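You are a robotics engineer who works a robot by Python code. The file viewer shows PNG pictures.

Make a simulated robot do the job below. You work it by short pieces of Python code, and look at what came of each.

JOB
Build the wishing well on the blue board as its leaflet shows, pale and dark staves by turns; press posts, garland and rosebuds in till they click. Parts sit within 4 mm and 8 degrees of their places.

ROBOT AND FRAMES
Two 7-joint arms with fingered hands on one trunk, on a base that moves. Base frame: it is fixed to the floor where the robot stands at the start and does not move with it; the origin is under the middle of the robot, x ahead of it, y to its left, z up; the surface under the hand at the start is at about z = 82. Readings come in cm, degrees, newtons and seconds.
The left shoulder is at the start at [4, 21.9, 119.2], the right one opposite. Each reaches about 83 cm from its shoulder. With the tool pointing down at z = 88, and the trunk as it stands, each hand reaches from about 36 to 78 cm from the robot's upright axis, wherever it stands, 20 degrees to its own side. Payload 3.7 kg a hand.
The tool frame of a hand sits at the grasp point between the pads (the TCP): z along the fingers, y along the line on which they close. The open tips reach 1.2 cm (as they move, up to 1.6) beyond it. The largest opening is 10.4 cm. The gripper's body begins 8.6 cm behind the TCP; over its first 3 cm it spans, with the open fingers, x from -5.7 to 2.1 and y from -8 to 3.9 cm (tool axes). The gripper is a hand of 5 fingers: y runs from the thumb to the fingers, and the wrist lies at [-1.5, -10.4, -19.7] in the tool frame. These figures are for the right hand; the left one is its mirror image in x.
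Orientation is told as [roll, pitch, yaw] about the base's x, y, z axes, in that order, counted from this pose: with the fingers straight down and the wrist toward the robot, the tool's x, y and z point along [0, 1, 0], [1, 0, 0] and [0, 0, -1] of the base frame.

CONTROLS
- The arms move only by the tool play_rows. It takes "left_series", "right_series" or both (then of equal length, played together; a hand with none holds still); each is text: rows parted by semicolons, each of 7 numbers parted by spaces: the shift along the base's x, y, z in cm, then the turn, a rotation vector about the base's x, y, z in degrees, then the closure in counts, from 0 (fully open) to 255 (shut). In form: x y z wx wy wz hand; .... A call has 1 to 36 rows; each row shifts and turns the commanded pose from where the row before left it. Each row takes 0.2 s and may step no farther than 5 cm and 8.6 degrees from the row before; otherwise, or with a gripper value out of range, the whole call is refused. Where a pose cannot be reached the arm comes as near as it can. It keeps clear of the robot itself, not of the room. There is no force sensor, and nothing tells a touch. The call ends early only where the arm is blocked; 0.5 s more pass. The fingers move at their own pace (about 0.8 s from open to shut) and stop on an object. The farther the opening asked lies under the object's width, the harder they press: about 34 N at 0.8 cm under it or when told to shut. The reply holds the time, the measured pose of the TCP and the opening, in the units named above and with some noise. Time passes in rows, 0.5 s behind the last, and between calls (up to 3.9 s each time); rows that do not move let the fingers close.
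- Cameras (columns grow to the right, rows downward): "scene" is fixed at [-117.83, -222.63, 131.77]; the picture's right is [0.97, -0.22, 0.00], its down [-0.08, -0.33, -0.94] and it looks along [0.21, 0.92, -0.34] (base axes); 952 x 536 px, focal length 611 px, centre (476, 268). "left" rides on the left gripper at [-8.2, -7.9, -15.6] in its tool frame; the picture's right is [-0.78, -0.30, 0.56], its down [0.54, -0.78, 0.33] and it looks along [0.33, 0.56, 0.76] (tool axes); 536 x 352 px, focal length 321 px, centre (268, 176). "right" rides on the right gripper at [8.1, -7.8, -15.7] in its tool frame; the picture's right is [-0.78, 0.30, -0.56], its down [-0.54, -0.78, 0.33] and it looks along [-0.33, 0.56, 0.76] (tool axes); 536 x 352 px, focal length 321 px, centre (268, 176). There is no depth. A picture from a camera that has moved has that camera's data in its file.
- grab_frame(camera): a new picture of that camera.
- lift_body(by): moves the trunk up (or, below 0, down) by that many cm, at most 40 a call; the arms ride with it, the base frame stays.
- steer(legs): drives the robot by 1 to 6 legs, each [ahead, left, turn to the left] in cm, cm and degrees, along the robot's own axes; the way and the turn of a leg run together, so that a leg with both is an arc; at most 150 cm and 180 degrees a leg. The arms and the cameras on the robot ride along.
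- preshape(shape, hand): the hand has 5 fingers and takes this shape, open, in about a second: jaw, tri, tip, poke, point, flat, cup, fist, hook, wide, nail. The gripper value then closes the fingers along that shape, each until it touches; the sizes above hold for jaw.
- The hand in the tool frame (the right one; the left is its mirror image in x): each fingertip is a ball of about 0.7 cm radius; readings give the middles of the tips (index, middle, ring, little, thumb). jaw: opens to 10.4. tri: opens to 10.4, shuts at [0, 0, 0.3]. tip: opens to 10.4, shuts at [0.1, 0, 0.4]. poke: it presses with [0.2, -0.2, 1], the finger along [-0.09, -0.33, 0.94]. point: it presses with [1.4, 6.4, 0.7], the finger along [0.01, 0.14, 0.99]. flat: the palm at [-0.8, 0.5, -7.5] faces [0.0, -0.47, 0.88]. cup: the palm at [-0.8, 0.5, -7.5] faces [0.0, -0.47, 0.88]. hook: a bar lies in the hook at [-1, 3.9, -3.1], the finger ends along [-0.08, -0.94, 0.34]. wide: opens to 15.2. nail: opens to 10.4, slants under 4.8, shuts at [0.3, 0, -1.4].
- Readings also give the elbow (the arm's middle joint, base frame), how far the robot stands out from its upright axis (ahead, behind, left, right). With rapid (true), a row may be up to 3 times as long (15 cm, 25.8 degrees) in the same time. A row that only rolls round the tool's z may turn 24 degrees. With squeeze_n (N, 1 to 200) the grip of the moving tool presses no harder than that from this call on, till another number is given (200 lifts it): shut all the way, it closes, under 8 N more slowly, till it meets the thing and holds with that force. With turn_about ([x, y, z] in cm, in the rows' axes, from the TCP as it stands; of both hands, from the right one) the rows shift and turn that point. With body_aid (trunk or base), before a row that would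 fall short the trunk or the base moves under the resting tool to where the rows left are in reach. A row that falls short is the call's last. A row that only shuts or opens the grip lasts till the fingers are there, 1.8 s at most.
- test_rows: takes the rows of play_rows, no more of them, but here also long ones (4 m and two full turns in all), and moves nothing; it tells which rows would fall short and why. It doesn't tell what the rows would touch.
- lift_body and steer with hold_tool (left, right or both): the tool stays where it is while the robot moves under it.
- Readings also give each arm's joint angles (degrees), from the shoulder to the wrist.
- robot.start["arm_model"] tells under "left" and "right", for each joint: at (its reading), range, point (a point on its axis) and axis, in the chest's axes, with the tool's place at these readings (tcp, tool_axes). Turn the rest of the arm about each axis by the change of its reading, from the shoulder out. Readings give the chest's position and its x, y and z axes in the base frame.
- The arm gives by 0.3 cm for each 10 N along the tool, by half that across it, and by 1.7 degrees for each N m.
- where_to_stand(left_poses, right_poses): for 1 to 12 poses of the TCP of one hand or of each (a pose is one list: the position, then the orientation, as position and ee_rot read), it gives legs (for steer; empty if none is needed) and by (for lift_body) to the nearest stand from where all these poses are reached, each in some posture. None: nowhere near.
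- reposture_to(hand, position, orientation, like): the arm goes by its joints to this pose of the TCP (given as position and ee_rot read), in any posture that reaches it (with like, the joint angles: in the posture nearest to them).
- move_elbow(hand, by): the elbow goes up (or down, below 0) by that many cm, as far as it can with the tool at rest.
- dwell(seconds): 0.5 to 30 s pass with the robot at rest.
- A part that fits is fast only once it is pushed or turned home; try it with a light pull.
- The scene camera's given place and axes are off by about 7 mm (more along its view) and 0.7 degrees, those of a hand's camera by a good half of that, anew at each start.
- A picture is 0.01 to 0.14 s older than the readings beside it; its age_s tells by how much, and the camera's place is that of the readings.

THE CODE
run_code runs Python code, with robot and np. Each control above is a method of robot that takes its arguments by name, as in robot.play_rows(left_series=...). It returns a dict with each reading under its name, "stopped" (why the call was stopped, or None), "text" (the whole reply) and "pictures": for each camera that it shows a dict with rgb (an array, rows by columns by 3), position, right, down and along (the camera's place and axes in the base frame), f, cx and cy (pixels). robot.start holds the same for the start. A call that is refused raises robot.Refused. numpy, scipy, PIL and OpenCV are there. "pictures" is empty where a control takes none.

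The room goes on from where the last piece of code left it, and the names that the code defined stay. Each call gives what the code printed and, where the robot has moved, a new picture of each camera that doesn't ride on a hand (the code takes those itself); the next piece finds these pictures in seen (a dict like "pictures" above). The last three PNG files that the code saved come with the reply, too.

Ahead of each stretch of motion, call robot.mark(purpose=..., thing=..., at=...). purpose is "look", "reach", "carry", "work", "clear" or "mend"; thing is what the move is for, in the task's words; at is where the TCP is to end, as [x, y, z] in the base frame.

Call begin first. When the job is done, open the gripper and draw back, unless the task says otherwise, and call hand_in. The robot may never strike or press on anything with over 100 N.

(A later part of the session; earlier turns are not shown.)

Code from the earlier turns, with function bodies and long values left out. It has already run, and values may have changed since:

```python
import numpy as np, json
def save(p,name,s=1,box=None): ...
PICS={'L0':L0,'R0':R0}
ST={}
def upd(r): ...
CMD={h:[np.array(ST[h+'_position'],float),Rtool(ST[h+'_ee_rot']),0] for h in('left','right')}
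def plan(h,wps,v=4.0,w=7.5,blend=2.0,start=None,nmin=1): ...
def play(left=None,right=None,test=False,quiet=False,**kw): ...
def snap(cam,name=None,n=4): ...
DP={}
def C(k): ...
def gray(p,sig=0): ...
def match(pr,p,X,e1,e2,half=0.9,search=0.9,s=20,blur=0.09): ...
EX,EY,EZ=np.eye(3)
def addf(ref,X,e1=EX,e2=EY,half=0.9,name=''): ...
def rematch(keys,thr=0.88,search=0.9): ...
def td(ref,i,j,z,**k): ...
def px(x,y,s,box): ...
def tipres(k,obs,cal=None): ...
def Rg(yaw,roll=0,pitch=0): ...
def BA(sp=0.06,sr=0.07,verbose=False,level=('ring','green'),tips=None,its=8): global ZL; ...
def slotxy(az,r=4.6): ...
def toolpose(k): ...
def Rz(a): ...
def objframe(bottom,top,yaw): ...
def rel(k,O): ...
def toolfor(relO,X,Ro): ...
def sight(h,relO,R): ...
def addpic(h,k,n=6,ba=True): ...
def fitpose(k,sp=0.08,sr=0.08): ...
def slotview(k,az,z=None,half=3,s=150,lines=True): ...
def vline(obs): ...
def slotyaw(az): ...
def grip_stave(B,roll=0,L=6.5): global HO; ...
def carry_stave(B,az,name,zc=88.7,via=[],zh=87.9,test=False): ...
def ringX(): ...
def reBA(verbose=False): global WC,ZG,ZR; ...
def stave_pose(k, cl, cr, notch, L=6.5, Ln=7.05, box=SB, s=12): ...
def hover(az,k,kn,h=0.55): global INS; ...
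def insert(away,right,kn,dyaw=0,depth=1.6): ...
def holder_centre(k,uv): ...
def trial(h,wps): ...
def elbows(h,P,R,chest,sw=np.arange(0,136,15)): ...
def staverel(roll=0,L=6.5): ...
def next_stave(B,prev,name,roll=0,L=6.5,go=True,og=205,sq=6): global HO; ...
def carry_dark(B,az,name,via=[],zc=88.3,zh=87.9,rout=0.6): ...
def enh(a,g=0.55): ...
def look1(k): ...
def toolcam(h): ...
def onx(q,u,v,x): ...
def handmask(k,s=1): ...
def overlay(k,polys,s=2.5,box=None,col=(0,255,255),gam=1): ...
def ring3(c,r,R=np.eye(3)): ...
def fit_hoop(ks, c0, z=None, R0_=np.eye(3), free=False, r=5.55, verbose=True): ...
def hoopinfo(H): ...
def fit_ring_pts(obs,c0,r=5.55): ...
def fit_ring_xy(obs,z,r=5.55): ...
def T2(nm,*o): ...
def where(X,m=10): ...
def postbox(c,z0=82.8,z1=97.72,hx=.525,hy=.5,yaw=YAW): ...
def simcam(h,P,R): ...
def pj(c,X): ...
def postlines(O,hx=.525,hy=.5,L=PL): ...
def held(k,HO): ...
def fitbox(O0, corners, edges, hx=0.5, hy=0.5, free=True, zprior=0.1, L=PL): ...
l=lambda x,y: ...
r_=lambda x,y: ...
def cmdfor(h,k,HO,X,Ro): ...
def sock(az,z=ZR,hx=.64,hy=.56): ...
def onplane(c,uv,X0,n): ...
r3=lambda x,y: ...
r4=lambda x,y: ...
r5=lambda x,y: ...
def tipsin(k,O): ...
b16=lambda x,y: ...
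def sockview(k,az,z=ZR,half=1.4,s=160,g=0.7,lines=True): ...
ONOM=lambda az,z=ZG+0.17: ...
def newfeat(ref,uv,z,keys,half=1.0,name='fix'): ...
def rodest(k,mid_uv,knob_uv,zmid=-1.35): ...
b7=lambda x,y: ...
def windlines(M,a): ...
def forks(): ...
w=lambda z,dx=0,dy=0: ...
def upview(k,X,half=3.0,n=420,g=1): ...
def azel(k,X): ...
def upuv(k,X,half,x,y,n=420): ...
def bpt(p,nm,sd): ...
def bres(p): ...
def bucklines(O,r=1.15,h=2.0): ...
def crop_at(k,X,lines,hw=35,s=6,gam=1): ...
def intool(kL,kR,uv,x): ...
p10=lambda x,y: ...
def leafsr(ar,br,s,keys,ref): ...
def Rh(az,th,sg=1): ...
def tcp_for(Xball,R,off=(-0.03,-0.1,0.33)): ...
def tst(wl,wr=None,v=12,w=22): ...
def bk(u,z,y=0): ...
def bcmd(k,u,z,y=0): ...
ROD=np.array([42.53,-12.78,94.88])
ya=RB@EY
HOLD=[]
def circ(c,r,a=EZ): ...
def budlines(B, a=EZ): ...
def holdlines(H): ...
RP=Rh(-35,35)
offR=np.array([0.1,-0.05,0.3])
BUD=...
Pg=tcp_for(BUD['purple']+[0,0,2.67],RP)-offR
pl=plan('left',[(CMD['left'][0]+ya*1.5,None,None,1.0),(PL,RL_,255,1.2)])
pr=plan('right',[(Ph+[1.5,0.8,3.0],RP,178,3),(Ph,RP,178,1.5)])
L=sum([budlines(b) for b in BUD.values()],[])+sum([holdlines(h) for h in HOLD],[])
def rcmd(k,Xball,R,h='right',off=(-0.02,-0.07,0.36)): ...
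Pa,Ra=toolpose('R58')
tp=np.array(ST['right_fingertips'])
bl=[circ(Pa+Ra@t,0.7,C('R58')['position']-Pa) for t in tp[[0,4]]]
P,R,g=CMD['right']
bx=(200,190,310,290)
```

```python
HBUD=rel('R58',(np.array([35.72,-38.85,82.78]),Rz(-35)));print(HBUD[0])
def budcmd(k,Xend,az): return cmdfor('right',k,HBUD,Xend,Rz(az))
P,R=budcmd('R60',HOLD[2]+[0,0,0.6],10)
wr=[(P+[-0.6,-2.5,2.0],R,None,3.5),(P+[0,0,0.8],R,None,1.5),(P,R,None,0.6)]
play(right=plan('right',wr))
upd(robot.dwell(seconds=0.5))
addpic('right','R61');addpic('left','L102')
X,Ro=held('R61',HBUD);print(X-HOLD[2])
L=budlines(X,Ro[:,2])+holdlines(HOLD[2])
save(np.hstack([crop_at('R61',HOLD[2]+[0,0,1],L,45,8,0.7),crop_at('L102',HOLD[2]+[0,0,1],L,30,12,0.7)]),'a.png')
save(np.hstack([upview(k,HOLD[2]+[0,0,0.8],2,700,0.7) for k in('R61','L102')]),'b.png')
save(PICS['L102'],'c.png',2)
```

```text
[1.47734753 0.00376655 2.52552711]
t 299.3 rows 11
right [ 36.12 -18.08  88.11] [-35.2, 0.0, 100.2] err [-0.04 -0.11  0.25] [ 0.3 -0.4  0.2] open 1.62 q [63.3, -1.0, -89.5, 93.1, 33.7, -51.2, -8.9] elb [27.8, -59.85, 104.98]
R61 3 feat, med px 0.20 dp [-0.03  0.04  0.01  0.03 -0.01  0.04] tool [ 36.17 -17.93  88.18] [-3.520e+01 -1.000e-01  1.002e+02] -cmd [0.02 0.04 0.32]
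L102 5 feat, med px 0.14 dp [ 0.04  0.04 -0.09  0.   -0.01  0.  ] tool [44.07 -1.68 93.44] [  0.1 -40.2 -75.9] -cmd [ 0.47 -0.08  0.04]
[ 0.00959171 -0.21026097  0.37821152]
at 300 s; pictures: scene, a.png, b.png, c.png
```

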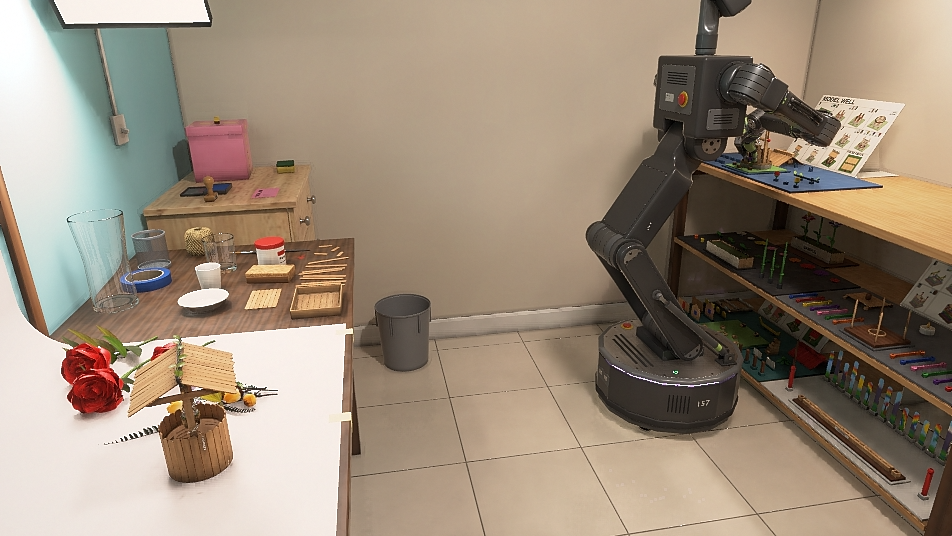

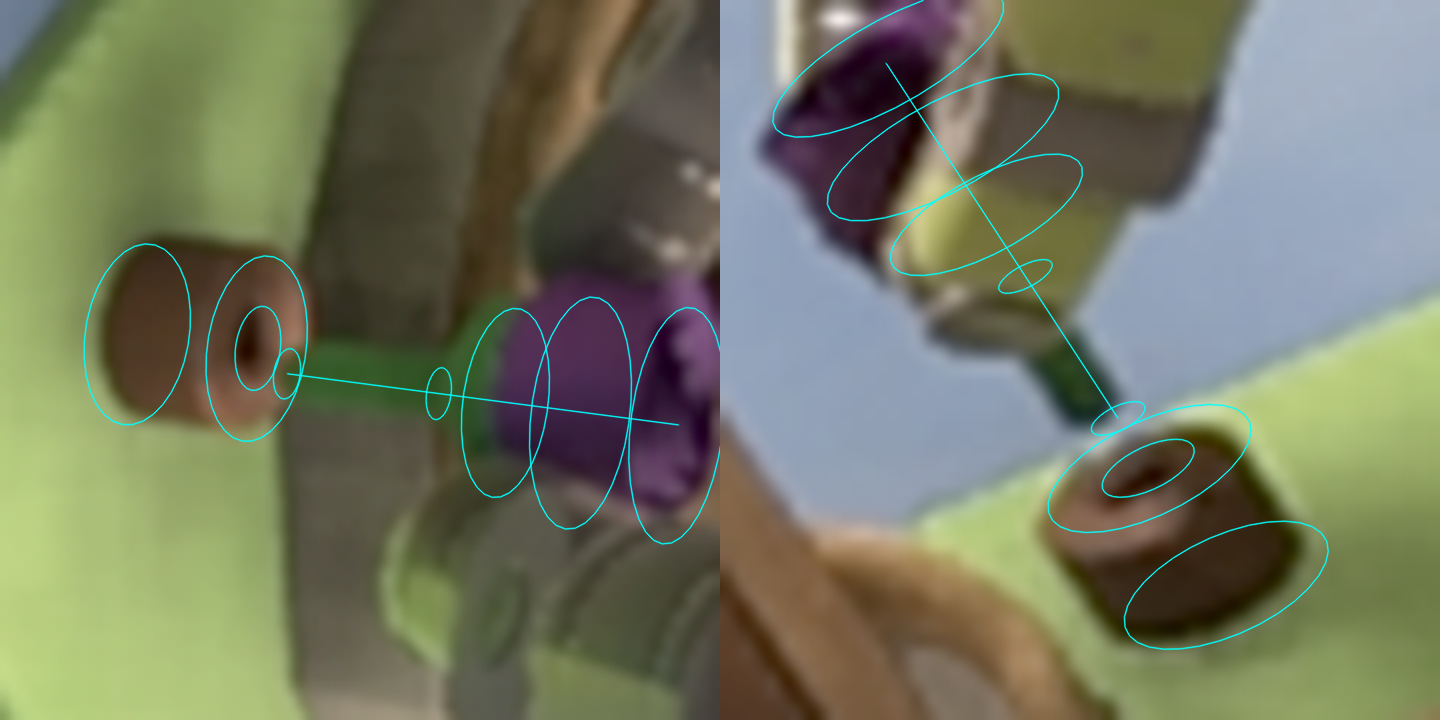

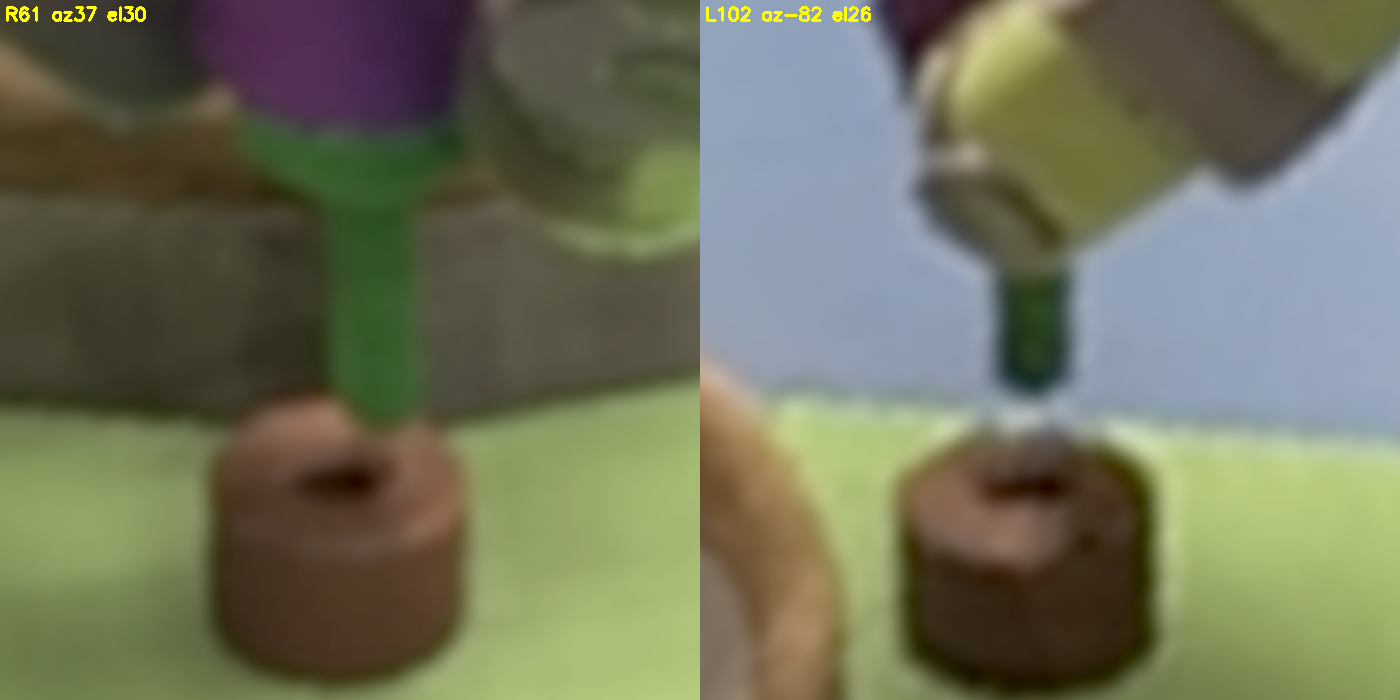

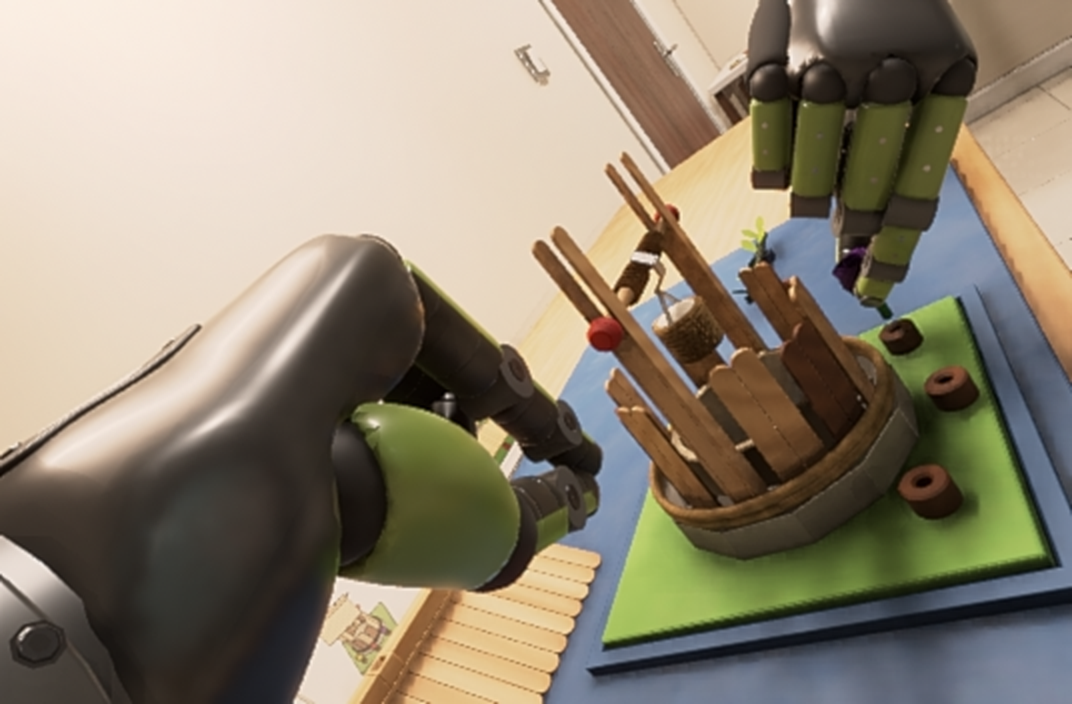

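```python
def relsolve(X,obs,s=175.):
    # obs: (k, dx_px (right), dy_px (up)) of a point relative to the hole centre in upright views
    A=[];b=[]
    for k,dx,dy in obs:
        c=C(k);d=np.array(X)-c['position'];d/=np.linalg.norm(d);r=np.cross(d,EZ);r/=np.linalg.norm(r);u=np.cross(r,d)
        A+=[r,u*0.5];b+=[dx/s,dy/s*0.5]
    x=np.linalg.lstsq(np.array(A),np.array(b),rcond=None)[0];print('offset',x.round(2),'res',(np.array(A)@x-b).round(2));return x
d=relsolve(HOLD[2],[('R61',38,62),('L102',5,100)])
P,R,g=CMD['right']
play(right=plan('right',[(P-d+[0,0.02,0.18],R,None,0.3)],blend=1))
NP=[61,102]
def both():
    upd(robot.dwell(seconds=0.5));NP[0]+=1;NP[1]+=1;kr,kl='R%d'%NP[0],'L%d'%NP[1]
    addpic('right',kr);addpic('left',kl)
    for k in(kr,kl):
        if k not in DP: DP[k]=np.zeros(6)
    return kr,kl
kr,kl=both()
save(np.hstack([upview(k,HOLD[2]+[0,0,0.8],2,700,0.7) for k in(kr,kl)]),'b.png')
```

```text
offset [ 0.01 -0.27  0.51] res [-0. -0. -0.  0.]
t 300.7 rows 2
right [ 36.13 -17.7   87.88] [-35.1, 0.2, 100.2] err [-0.02 -0.02  0.35] [ 0.1 -0.4  0.2] open 1.62 q [62.9, -1.5, -89.7, 92.4, 33.2, -51.0, -8.8] elb [27.6, -59.51, 104.68]
few features 2
L103 5 feat, med px 0.14 dp [ 0.03  0.04 -0.07 -0.   -0.    0.  ] tool [44.07 -1.69 93.45] [  0.1 -40.2 -75.9] -cmd [ 0.47 -0.09  0.05]
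at 301 s; pictures: scene, b.png
```

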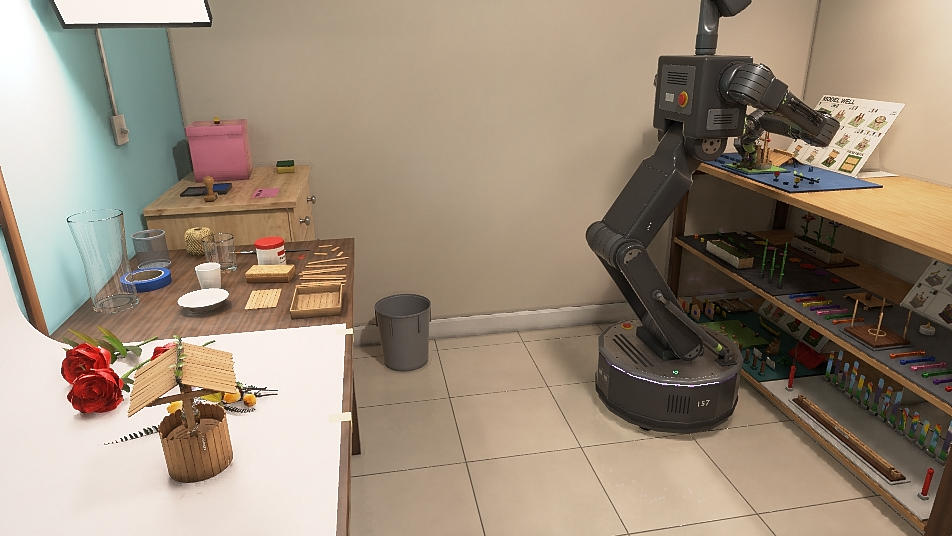

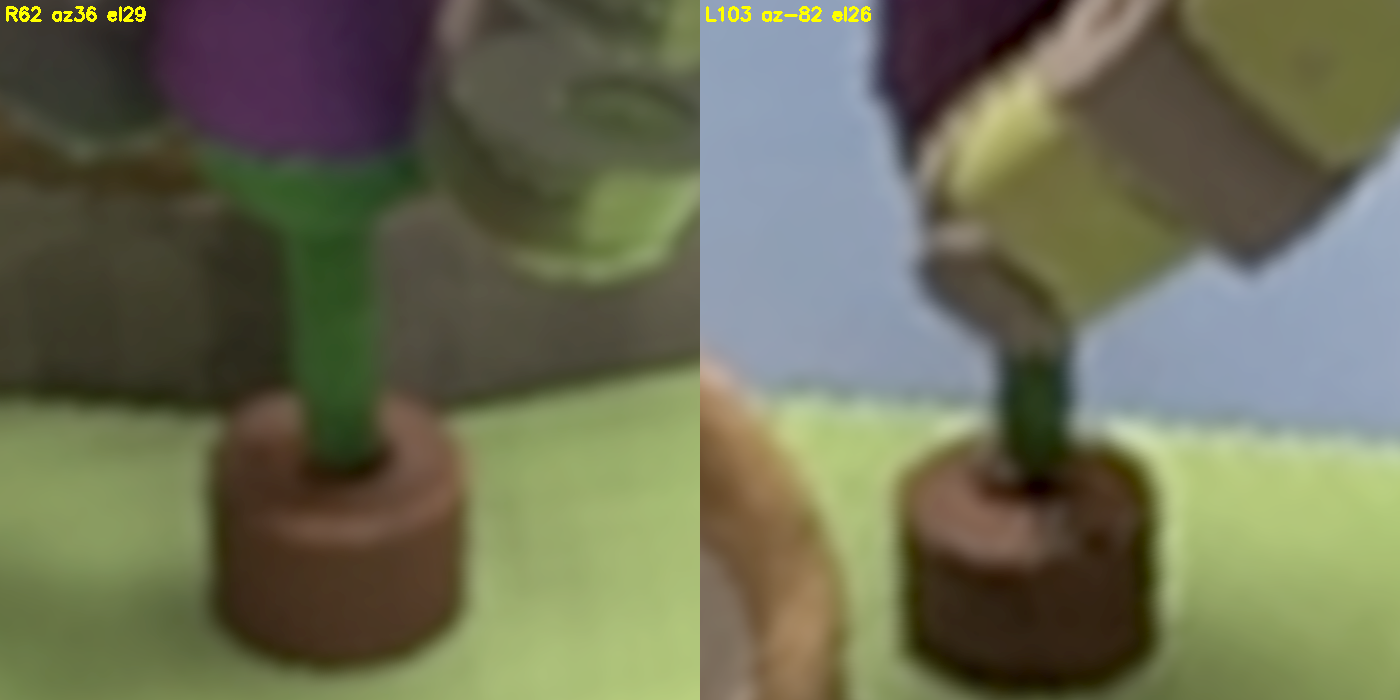

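```python
P,R,g=CMD['right']
play(right=plan('right',[(P+[0.04,0.02,-0.75],R,None,0.3)],blend=1))
kr,kl=both()
save(np.hstack([upview(k,HOLD[2]+[0,0,0.8],2,700,0.7) for k in(kr,kl)]),'b.png')
save(np.hstack([overlay(k,[],5,bx,gam=0.7) for k in('R60','R62',kr)]),'a.png');print(ST['right_fingertips'])
```

```text
t 302.2 rows 4
right [ 36.16 -17.62  87.14] [-35.3, 0.1, 100.0] err [-0.03  0.04  0.36] [ 0.2 -0.5  0. ] open 1.62 q [62.2, -1.6, -90.1, 91.5, 32.6, -50.1, -9.0] elb [27.58, -59.39, 104.27]
few features 2
L104 5 feat, med px 0.13 dp [ 0.04  0.04 -0.08 -0.   -0.01  0.  ] tool [44.06 -1.69 93.45] [  0.1 -40.2 -75.9] -cmd [ 0.46 -0.09  0.05]
[[0.1, 1.42, 0.33], [-0.89, -0.33, -5.84], [-2.52, -0.47, -6.48], [-3.67, -0.48, -7.15], [-0.07, -1.38, 0.33]]
at 303 s; pictures: scene, b.png, a.png
```

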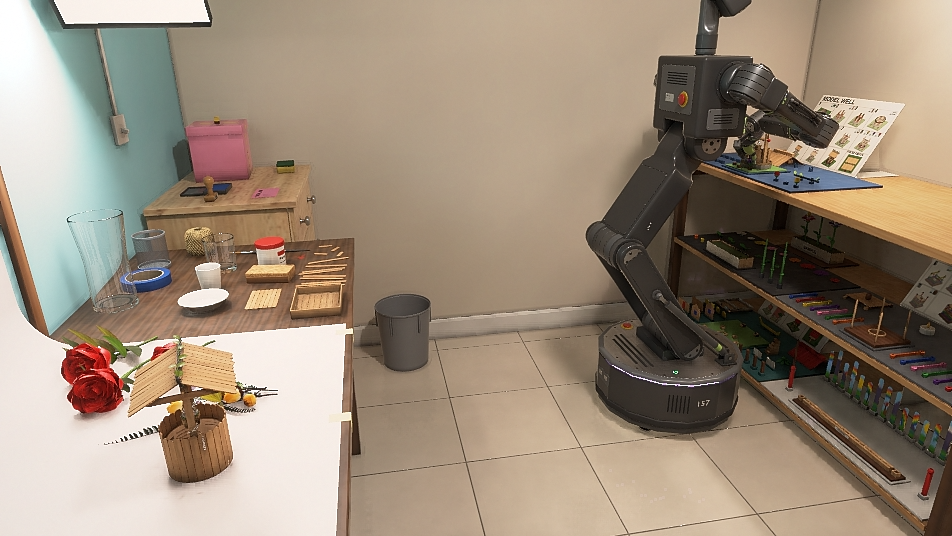

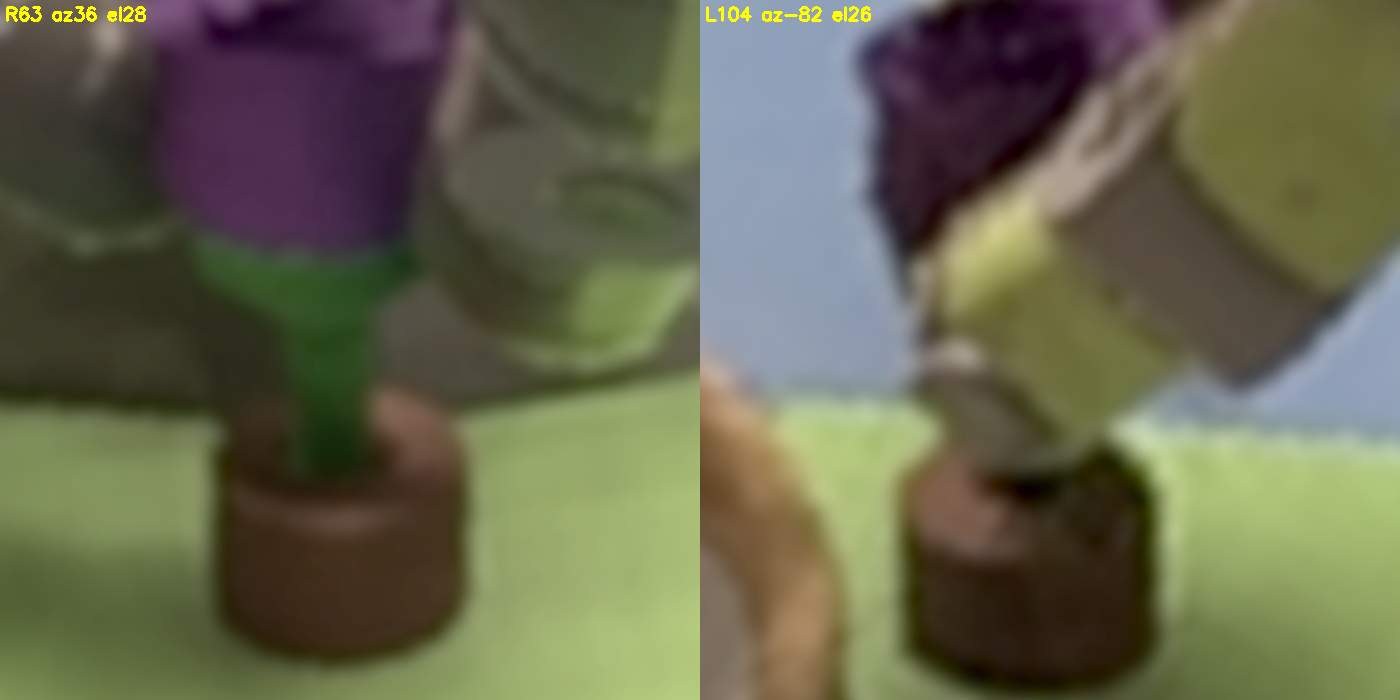

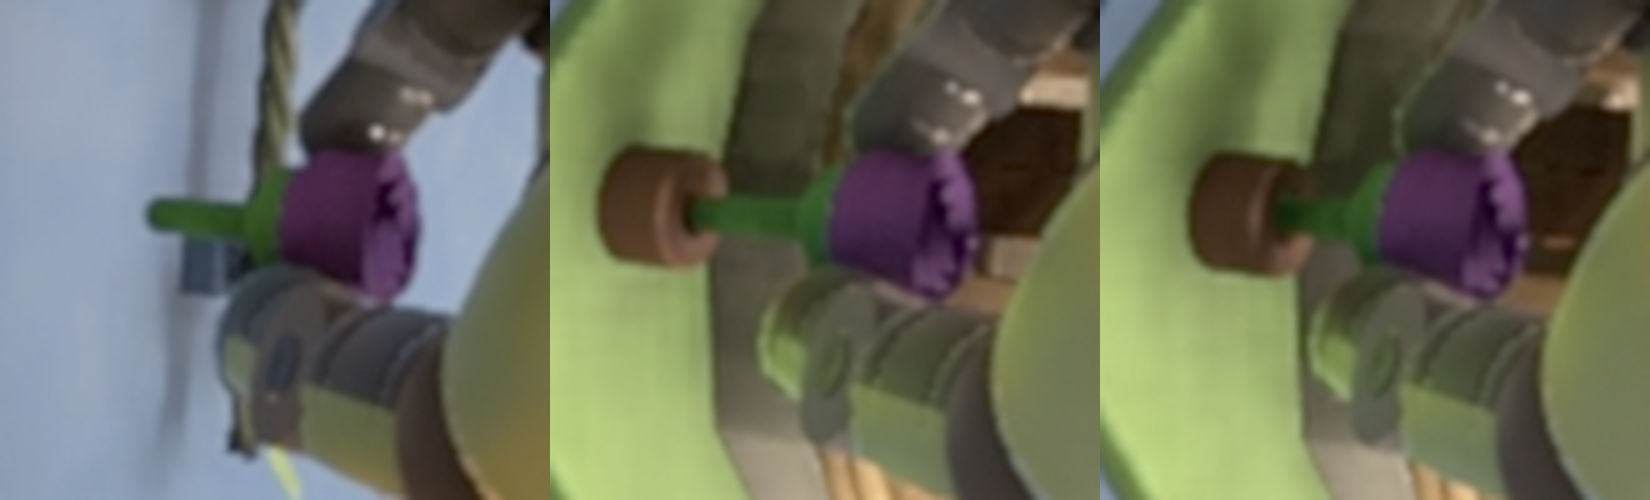

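```python
P,R,g=CMD['right'];PB0=P.copy()
robot.mark(purpose='work',thing='purple rosebud',at=[36.2,-17.65,86.5])
play(right=[[P,R,255]]+plan('right',[(P+[0,-0.02,-1.05],R,None,0.25)],blend=1),squeeze_n=11)
kr,kl=both()
save(np.hstack([upview(k,HOLD[2]+[0,0,0.8],2,700,0.7) for k in(kr,kl)]),'b.png')
save(np.hstack([overlay(k,[],5,bx,gam=0.7) for k in('R62','R63',kr)]),'a.png');print(ST['right_fingertips'])
```

```text
t 304.2 rows 6
right [ 36.25 -17.57  86.4 ] [-35.4, 0.1, 100.1] err [0.06 0.11 0.67] [ 0.2 -0.6  0.1] open 1.74 q [62.4, -1.7, -91.4, 90.7, 32.0, -48.6, -8.0] elb [27.58, -59.39, 104.27]
few features 2
L105 5 feat, med px 0.13 dp [ 0.04  0.04 -0.08 -0.   -0.01  0.01] tool [44.03 -1.72 93.47] [  0.1 -40.2 -76. ] -cmd [ 0.43 -0.12  0.07]
[[0.13, 1.34, 0.29], [-0.89, -0.33, -5.84], [-2.45, -0.43, -6.64], [-3.67, -0.53, -7.1], [0.0, -1.41, 0.23]]
at 305 s; pictures: scene, b.png, a.png
```

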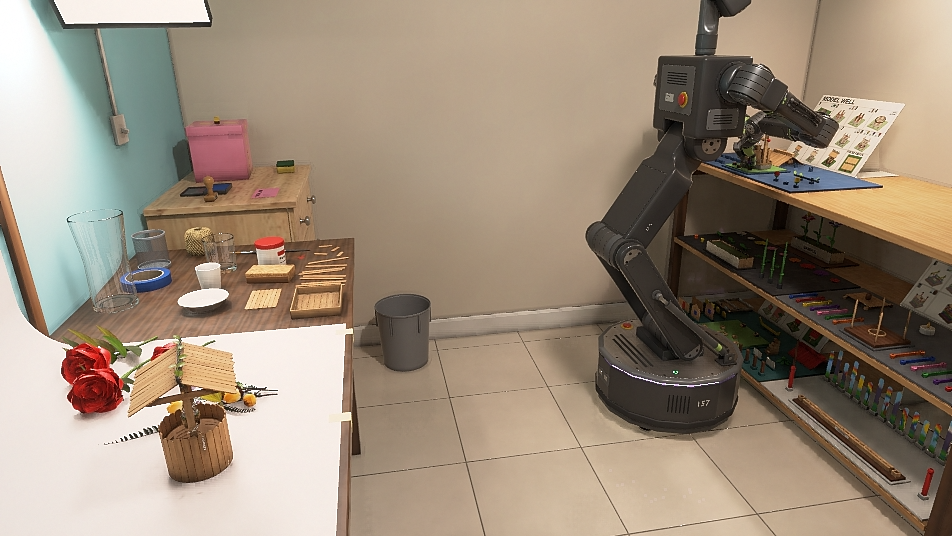

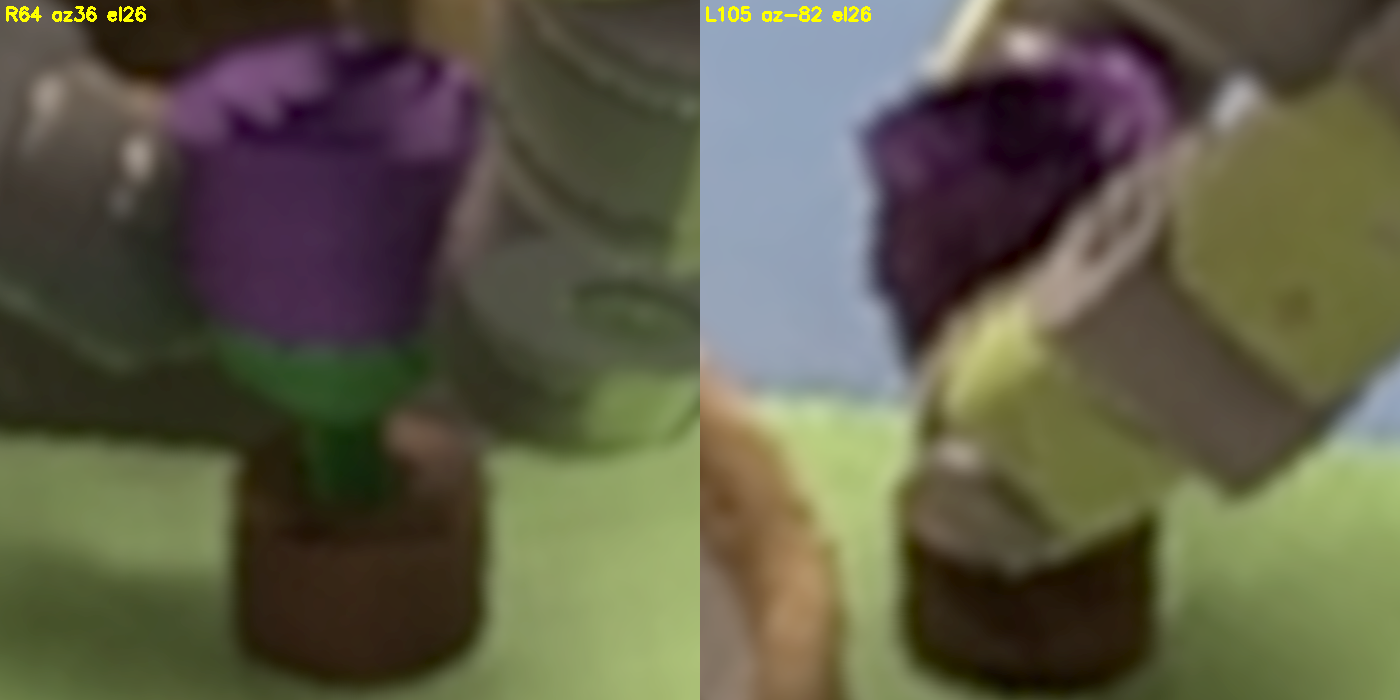

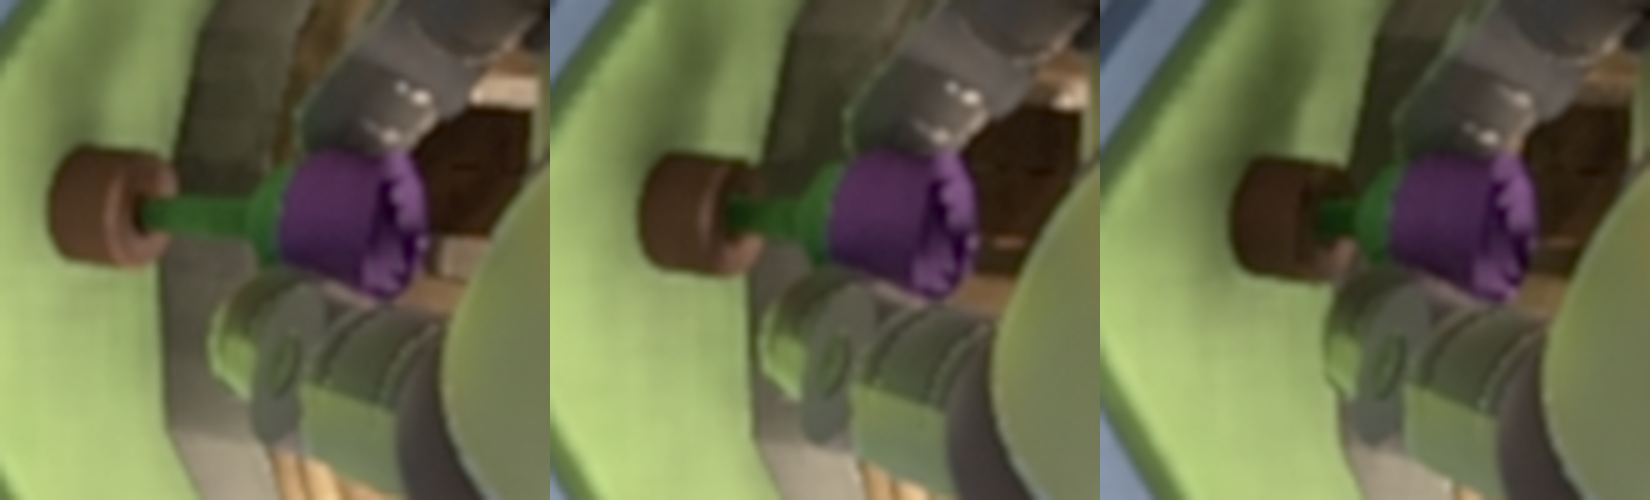

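```python
P,R,g=CMD['right']
play(right=plan('right',[(P+[-0.03,-0.03,-0.28],R,None,0.2)],blend=1),squeeze_n=14)
kr,kl=both()
save(np.hstack([upview(k,HOLD[2]+[0,0,0.8],2,700,0.7) for k in(kr,kl)]),'b.png')
save(np.hstack([overlay(k,[],5,bx,gam=0.7) for k in('R63','R64',kr)]),'a.png');print(ST['right_fingertips'])
```

```text
t 305.4 rows 2
right [ 36.42 -17.73  85.62] [-35.3, 0.1, 100.1] err [ 0.26 -0.02  0.17] [ 0.2 -0.5  0.1] open 1.4 q [61.9, -1.6, -91.7, 90.3, 31.7, -48.2, -8.1] elb [27.28, -59.2, 103.94]
few features 2
L106 5 feat, med px 0.14 dp [ 0.03  0.03 -0.08 -0.   -0.01  0.01] tool [44.06 -1.71 93.47] [  0.1 -40.2 -75.9] -cmd [ 0.46 -0.11  0.07]
[[0.2, 0.92, 0.36], [-0.89, -0.33, -5.84], [-2.45, -0.43, -6.64], [-3.67, -0.53, -7.1], [0.18, -0.93, 0.24]]
at 306 s; pictures: scene, b.png, a.png
```

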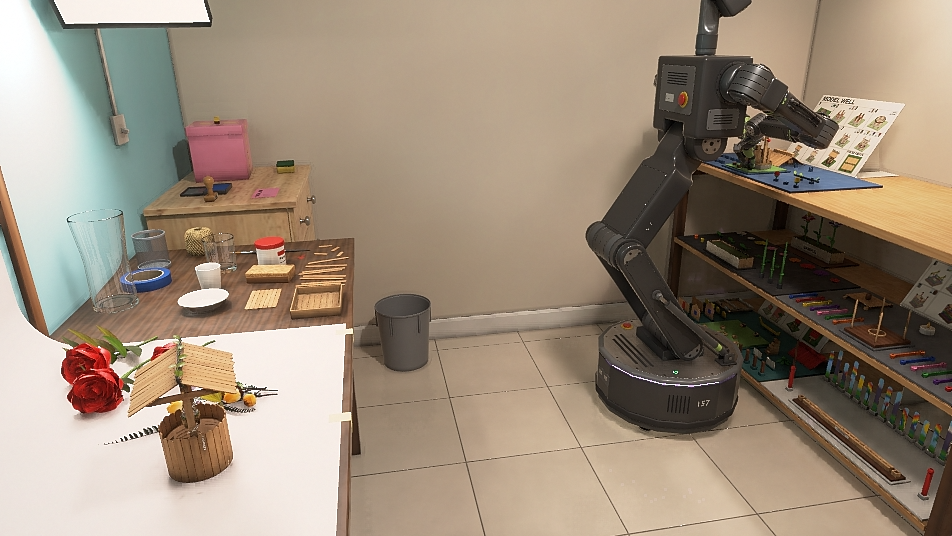

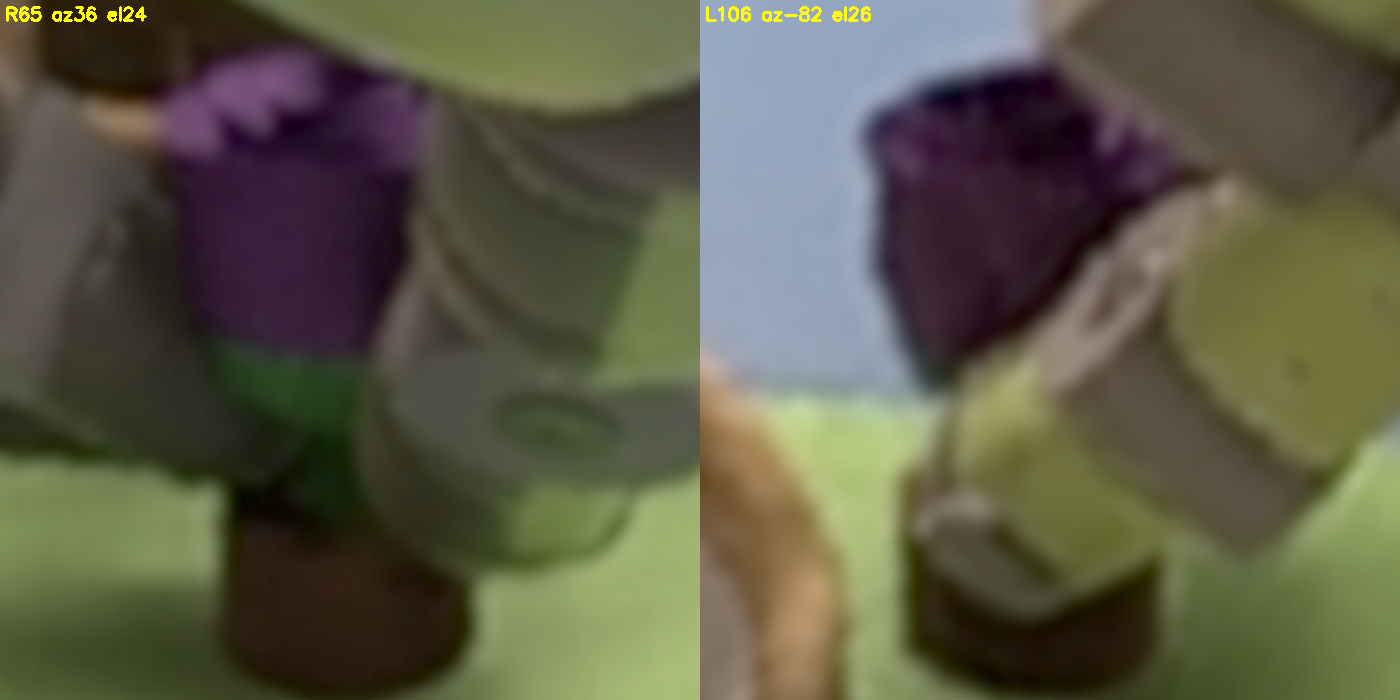

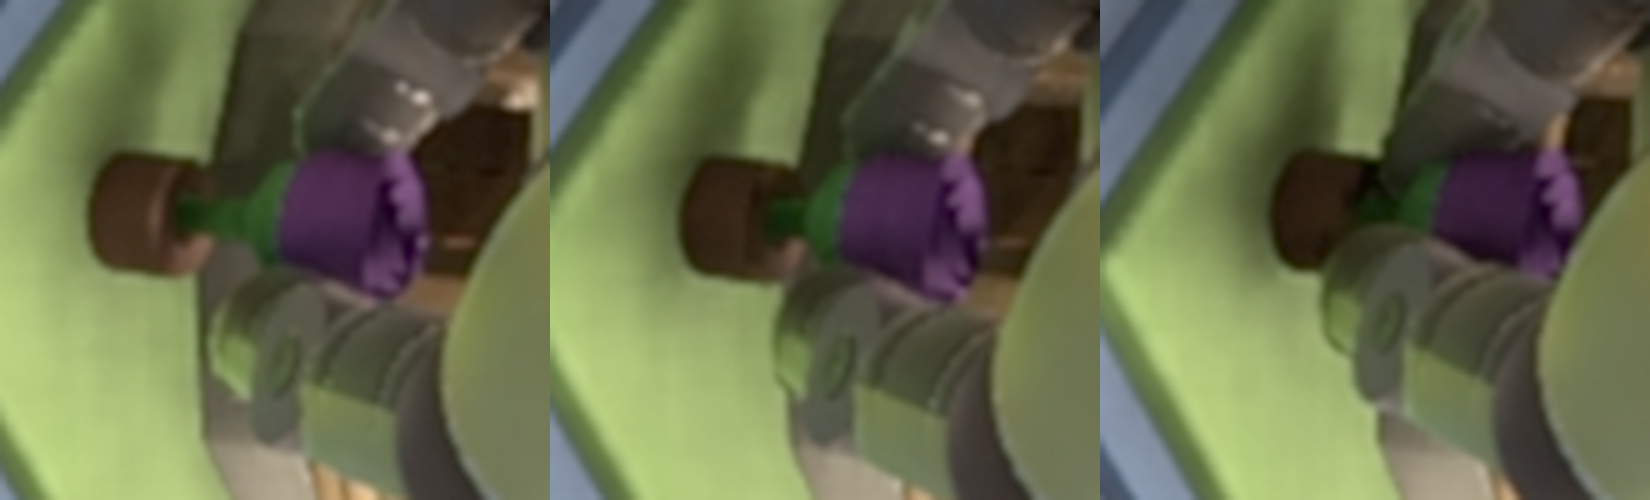

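```python
P,R,g=CMD['right']
Pn=PB0+[0,0,-0.35]
play(right=[[P+[0,0,0.1],R,195],[P+[0,0,0.3],R,190],[Pn+[0,0,-0.2],R,190],[Pn,R,190]],squeeze_n=10,quiet=True)
kr0,kl0=both()
play(right=[[Pn,R,255]],squeeze_n=1.5,quiet=True);print(ST['right_fingertips'],ST['right_opening'])
play(right=plan('right',[(Pn+[0,0,0.6],R,None,0.2)],blend=1))
kr,kl=both();print(ST['right_fingertips'])
L=budlines(HOLD[2]-[0,0,1.18])+holdlines(HOLD[2])
save(np.vstack([np.hstack([upview(k,HOLD[2]+[0,0,0.8],2,560,0.7) for k in ks]) for ks in((kr0,kl0),(kr,kl))]),'b.png')
save(np.hstack([crop_at(kr0,HOLD[2]+[0,0,1],L,45,8,0.7),crop_at(kl0,HOLD[2]+[0,0,1],L,30,12,0.7)]),'a.png')
```

```text
few features 2
L107 5 feat, med px 0.12 dp [ 0.04  0.03 -0.08 -0.   -0.01  0.01] tool [44.06 -1.69 93.46] [  0.1 -40.2 -75.9] -cmd [ 0.46 -0.09  0.06]
[[0.17, 1.24, 0.43], [-0.86, -0.29, -4.96], [-2.48, -0.72, -5.62], [-3.53, -0.79, -6.31], [-0.01, -1.73, 0.31]] 1.38
t 310.0 rows 4
right [ 36.42 -17.61  87.21] [-35.0, 0.2, 100.2] err [0.23 0.05 0.18] [ 0.1 -0.3  0.2] open 1.45 q [63.3, -1.8, -90.7, 91.3, 33.2, -49.7, -8.2] elb [27.62, -59.12, 104.97]
few features 2
L108 5 feat, med px 0.13 dp [ 0.04  0.03 -0.08  0.   -0.01  0.01] tool [44.08 -1.69 93.44] [  0.1 -40.2 -75.9] -cmd [ 0.48 -0.09  0.04]
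[[0.17, 1.24, 0.43], [-0.86, -0.32, -4.97], [-2.47, -0.77, -5.76], [-3.58, -0.77, -6.38], [0.14, -1.7, 0.29]]
at 311 s; pictures: scene, b.png, a.png
```

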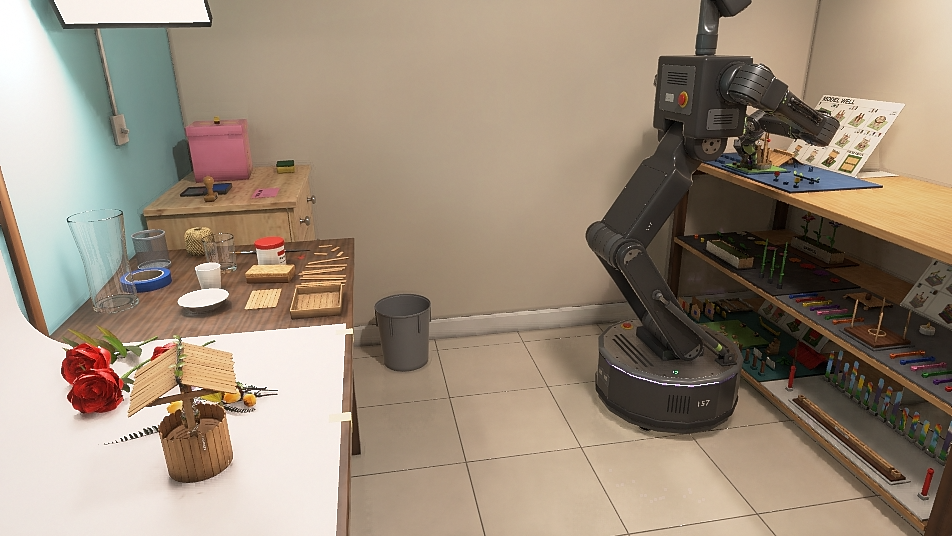

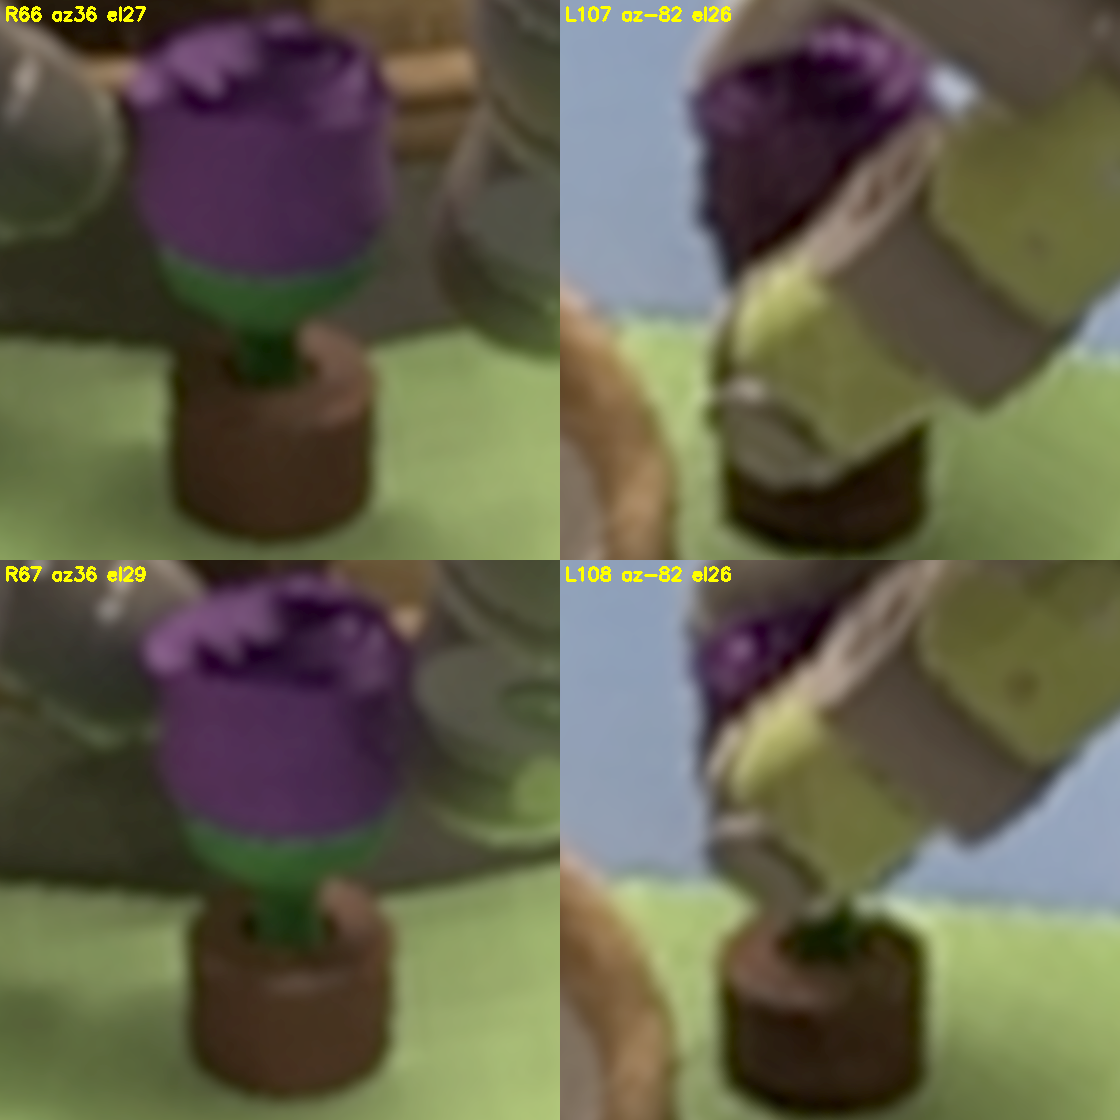

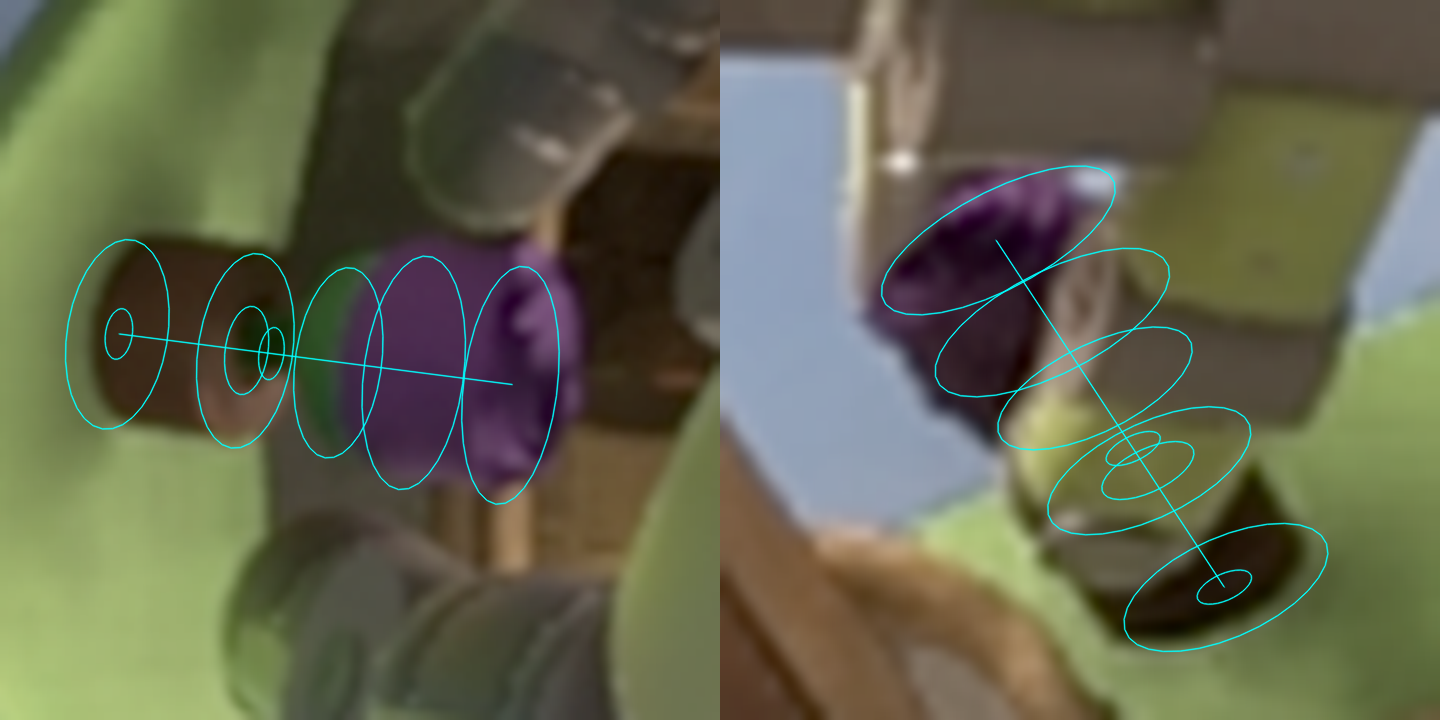

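```python
P0,R0,g=CMD['right']
offP=np.array([-0.02,0.17,0.42]);RPc=PICS['R58']['cmd'][1]
Pg=tcp_for(BUD['red']+[0,0.05,2.92],RP,(-0.02,-0.07,0.36))-offP
robot.mark(purpose='reach',thing='red rosebud',at=[float(x) for x in (Pg+offP).round(2)])
wr=[(P0+[-0.02,0,0.15],R0,185,0.15),(P0+[-0.5,-0.1,2.3],R0,178,1.5),(Pg+[0,0.5,3.2],RPc,178,3.5),(Pg+[0,0,1.2],RPc,178,1.5),(Pg,RPc,178,0.8)]
play(right=plan('right',wr),squeeze_n=10)
kr,kl=both()
Pa,Ra=toolpose(kr);tp=np.array(ST['right_fingertips']);print(tp[[0,4]],Pa+Ra@tp[[0,4]].mean(0))
bl=[circ(Pa+Ra@t,0.7,C(kr)['position']-Pa) for t in tp[[0,4]]]
save(np.hstack([overlay(kr,budlines(BUD['red'])+bl,6,(200,180,320,310),gam=0.7),overlay('R58',[],6,(200,180,320,310),gam=0.7)]),'a.png')
save(np.hstack([crop_at(kl,BUD['red']+[0,0,2],budlines(BUD['red']),40,8,0.8),crop_at(kl,HOLD[2]+[0,0,1],budlines(HOLD[2]-[0,0,1.15]),40,8,0.8)]),'b.png')
```

```text
t 314.1 rows 13
right [ 35.85 -33.3   86.09] [-35.0, 0.3, 55.2] err [0.02 0.06 0.53] [-0.  -0.3  0.2] open 3.02 q [52.4, 9.3, -88.5, 111.8, 5.3, -89.1, 28.2] elb [24.47, -65.57, 100.0]
R68 51 feat, med px 0.07 dp [-0.12 -0.01 -0.    0.09 -0.12 -0.05] tool [ 35.93 -33.23  86.04] [-35.    0.1  55.3] -cmd [0.1  0.14 0.48]
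L109 5 feat, med px 0.14 dp [ 0.03  0.03 -0.08 -0.   -0.01  0.01] tool [44.06 -1.7  93.46] [  0.1 -40.2 -75.9] -cmd [ 0.46 -0.1   0.06]
[[ 0.    2.27  0.43]
 [-0.01 -2.27  0.35]] [ 36.11237799 -33.35770082  85.72343308]
at 315 s; pictures: scene, a.png, b.png
```

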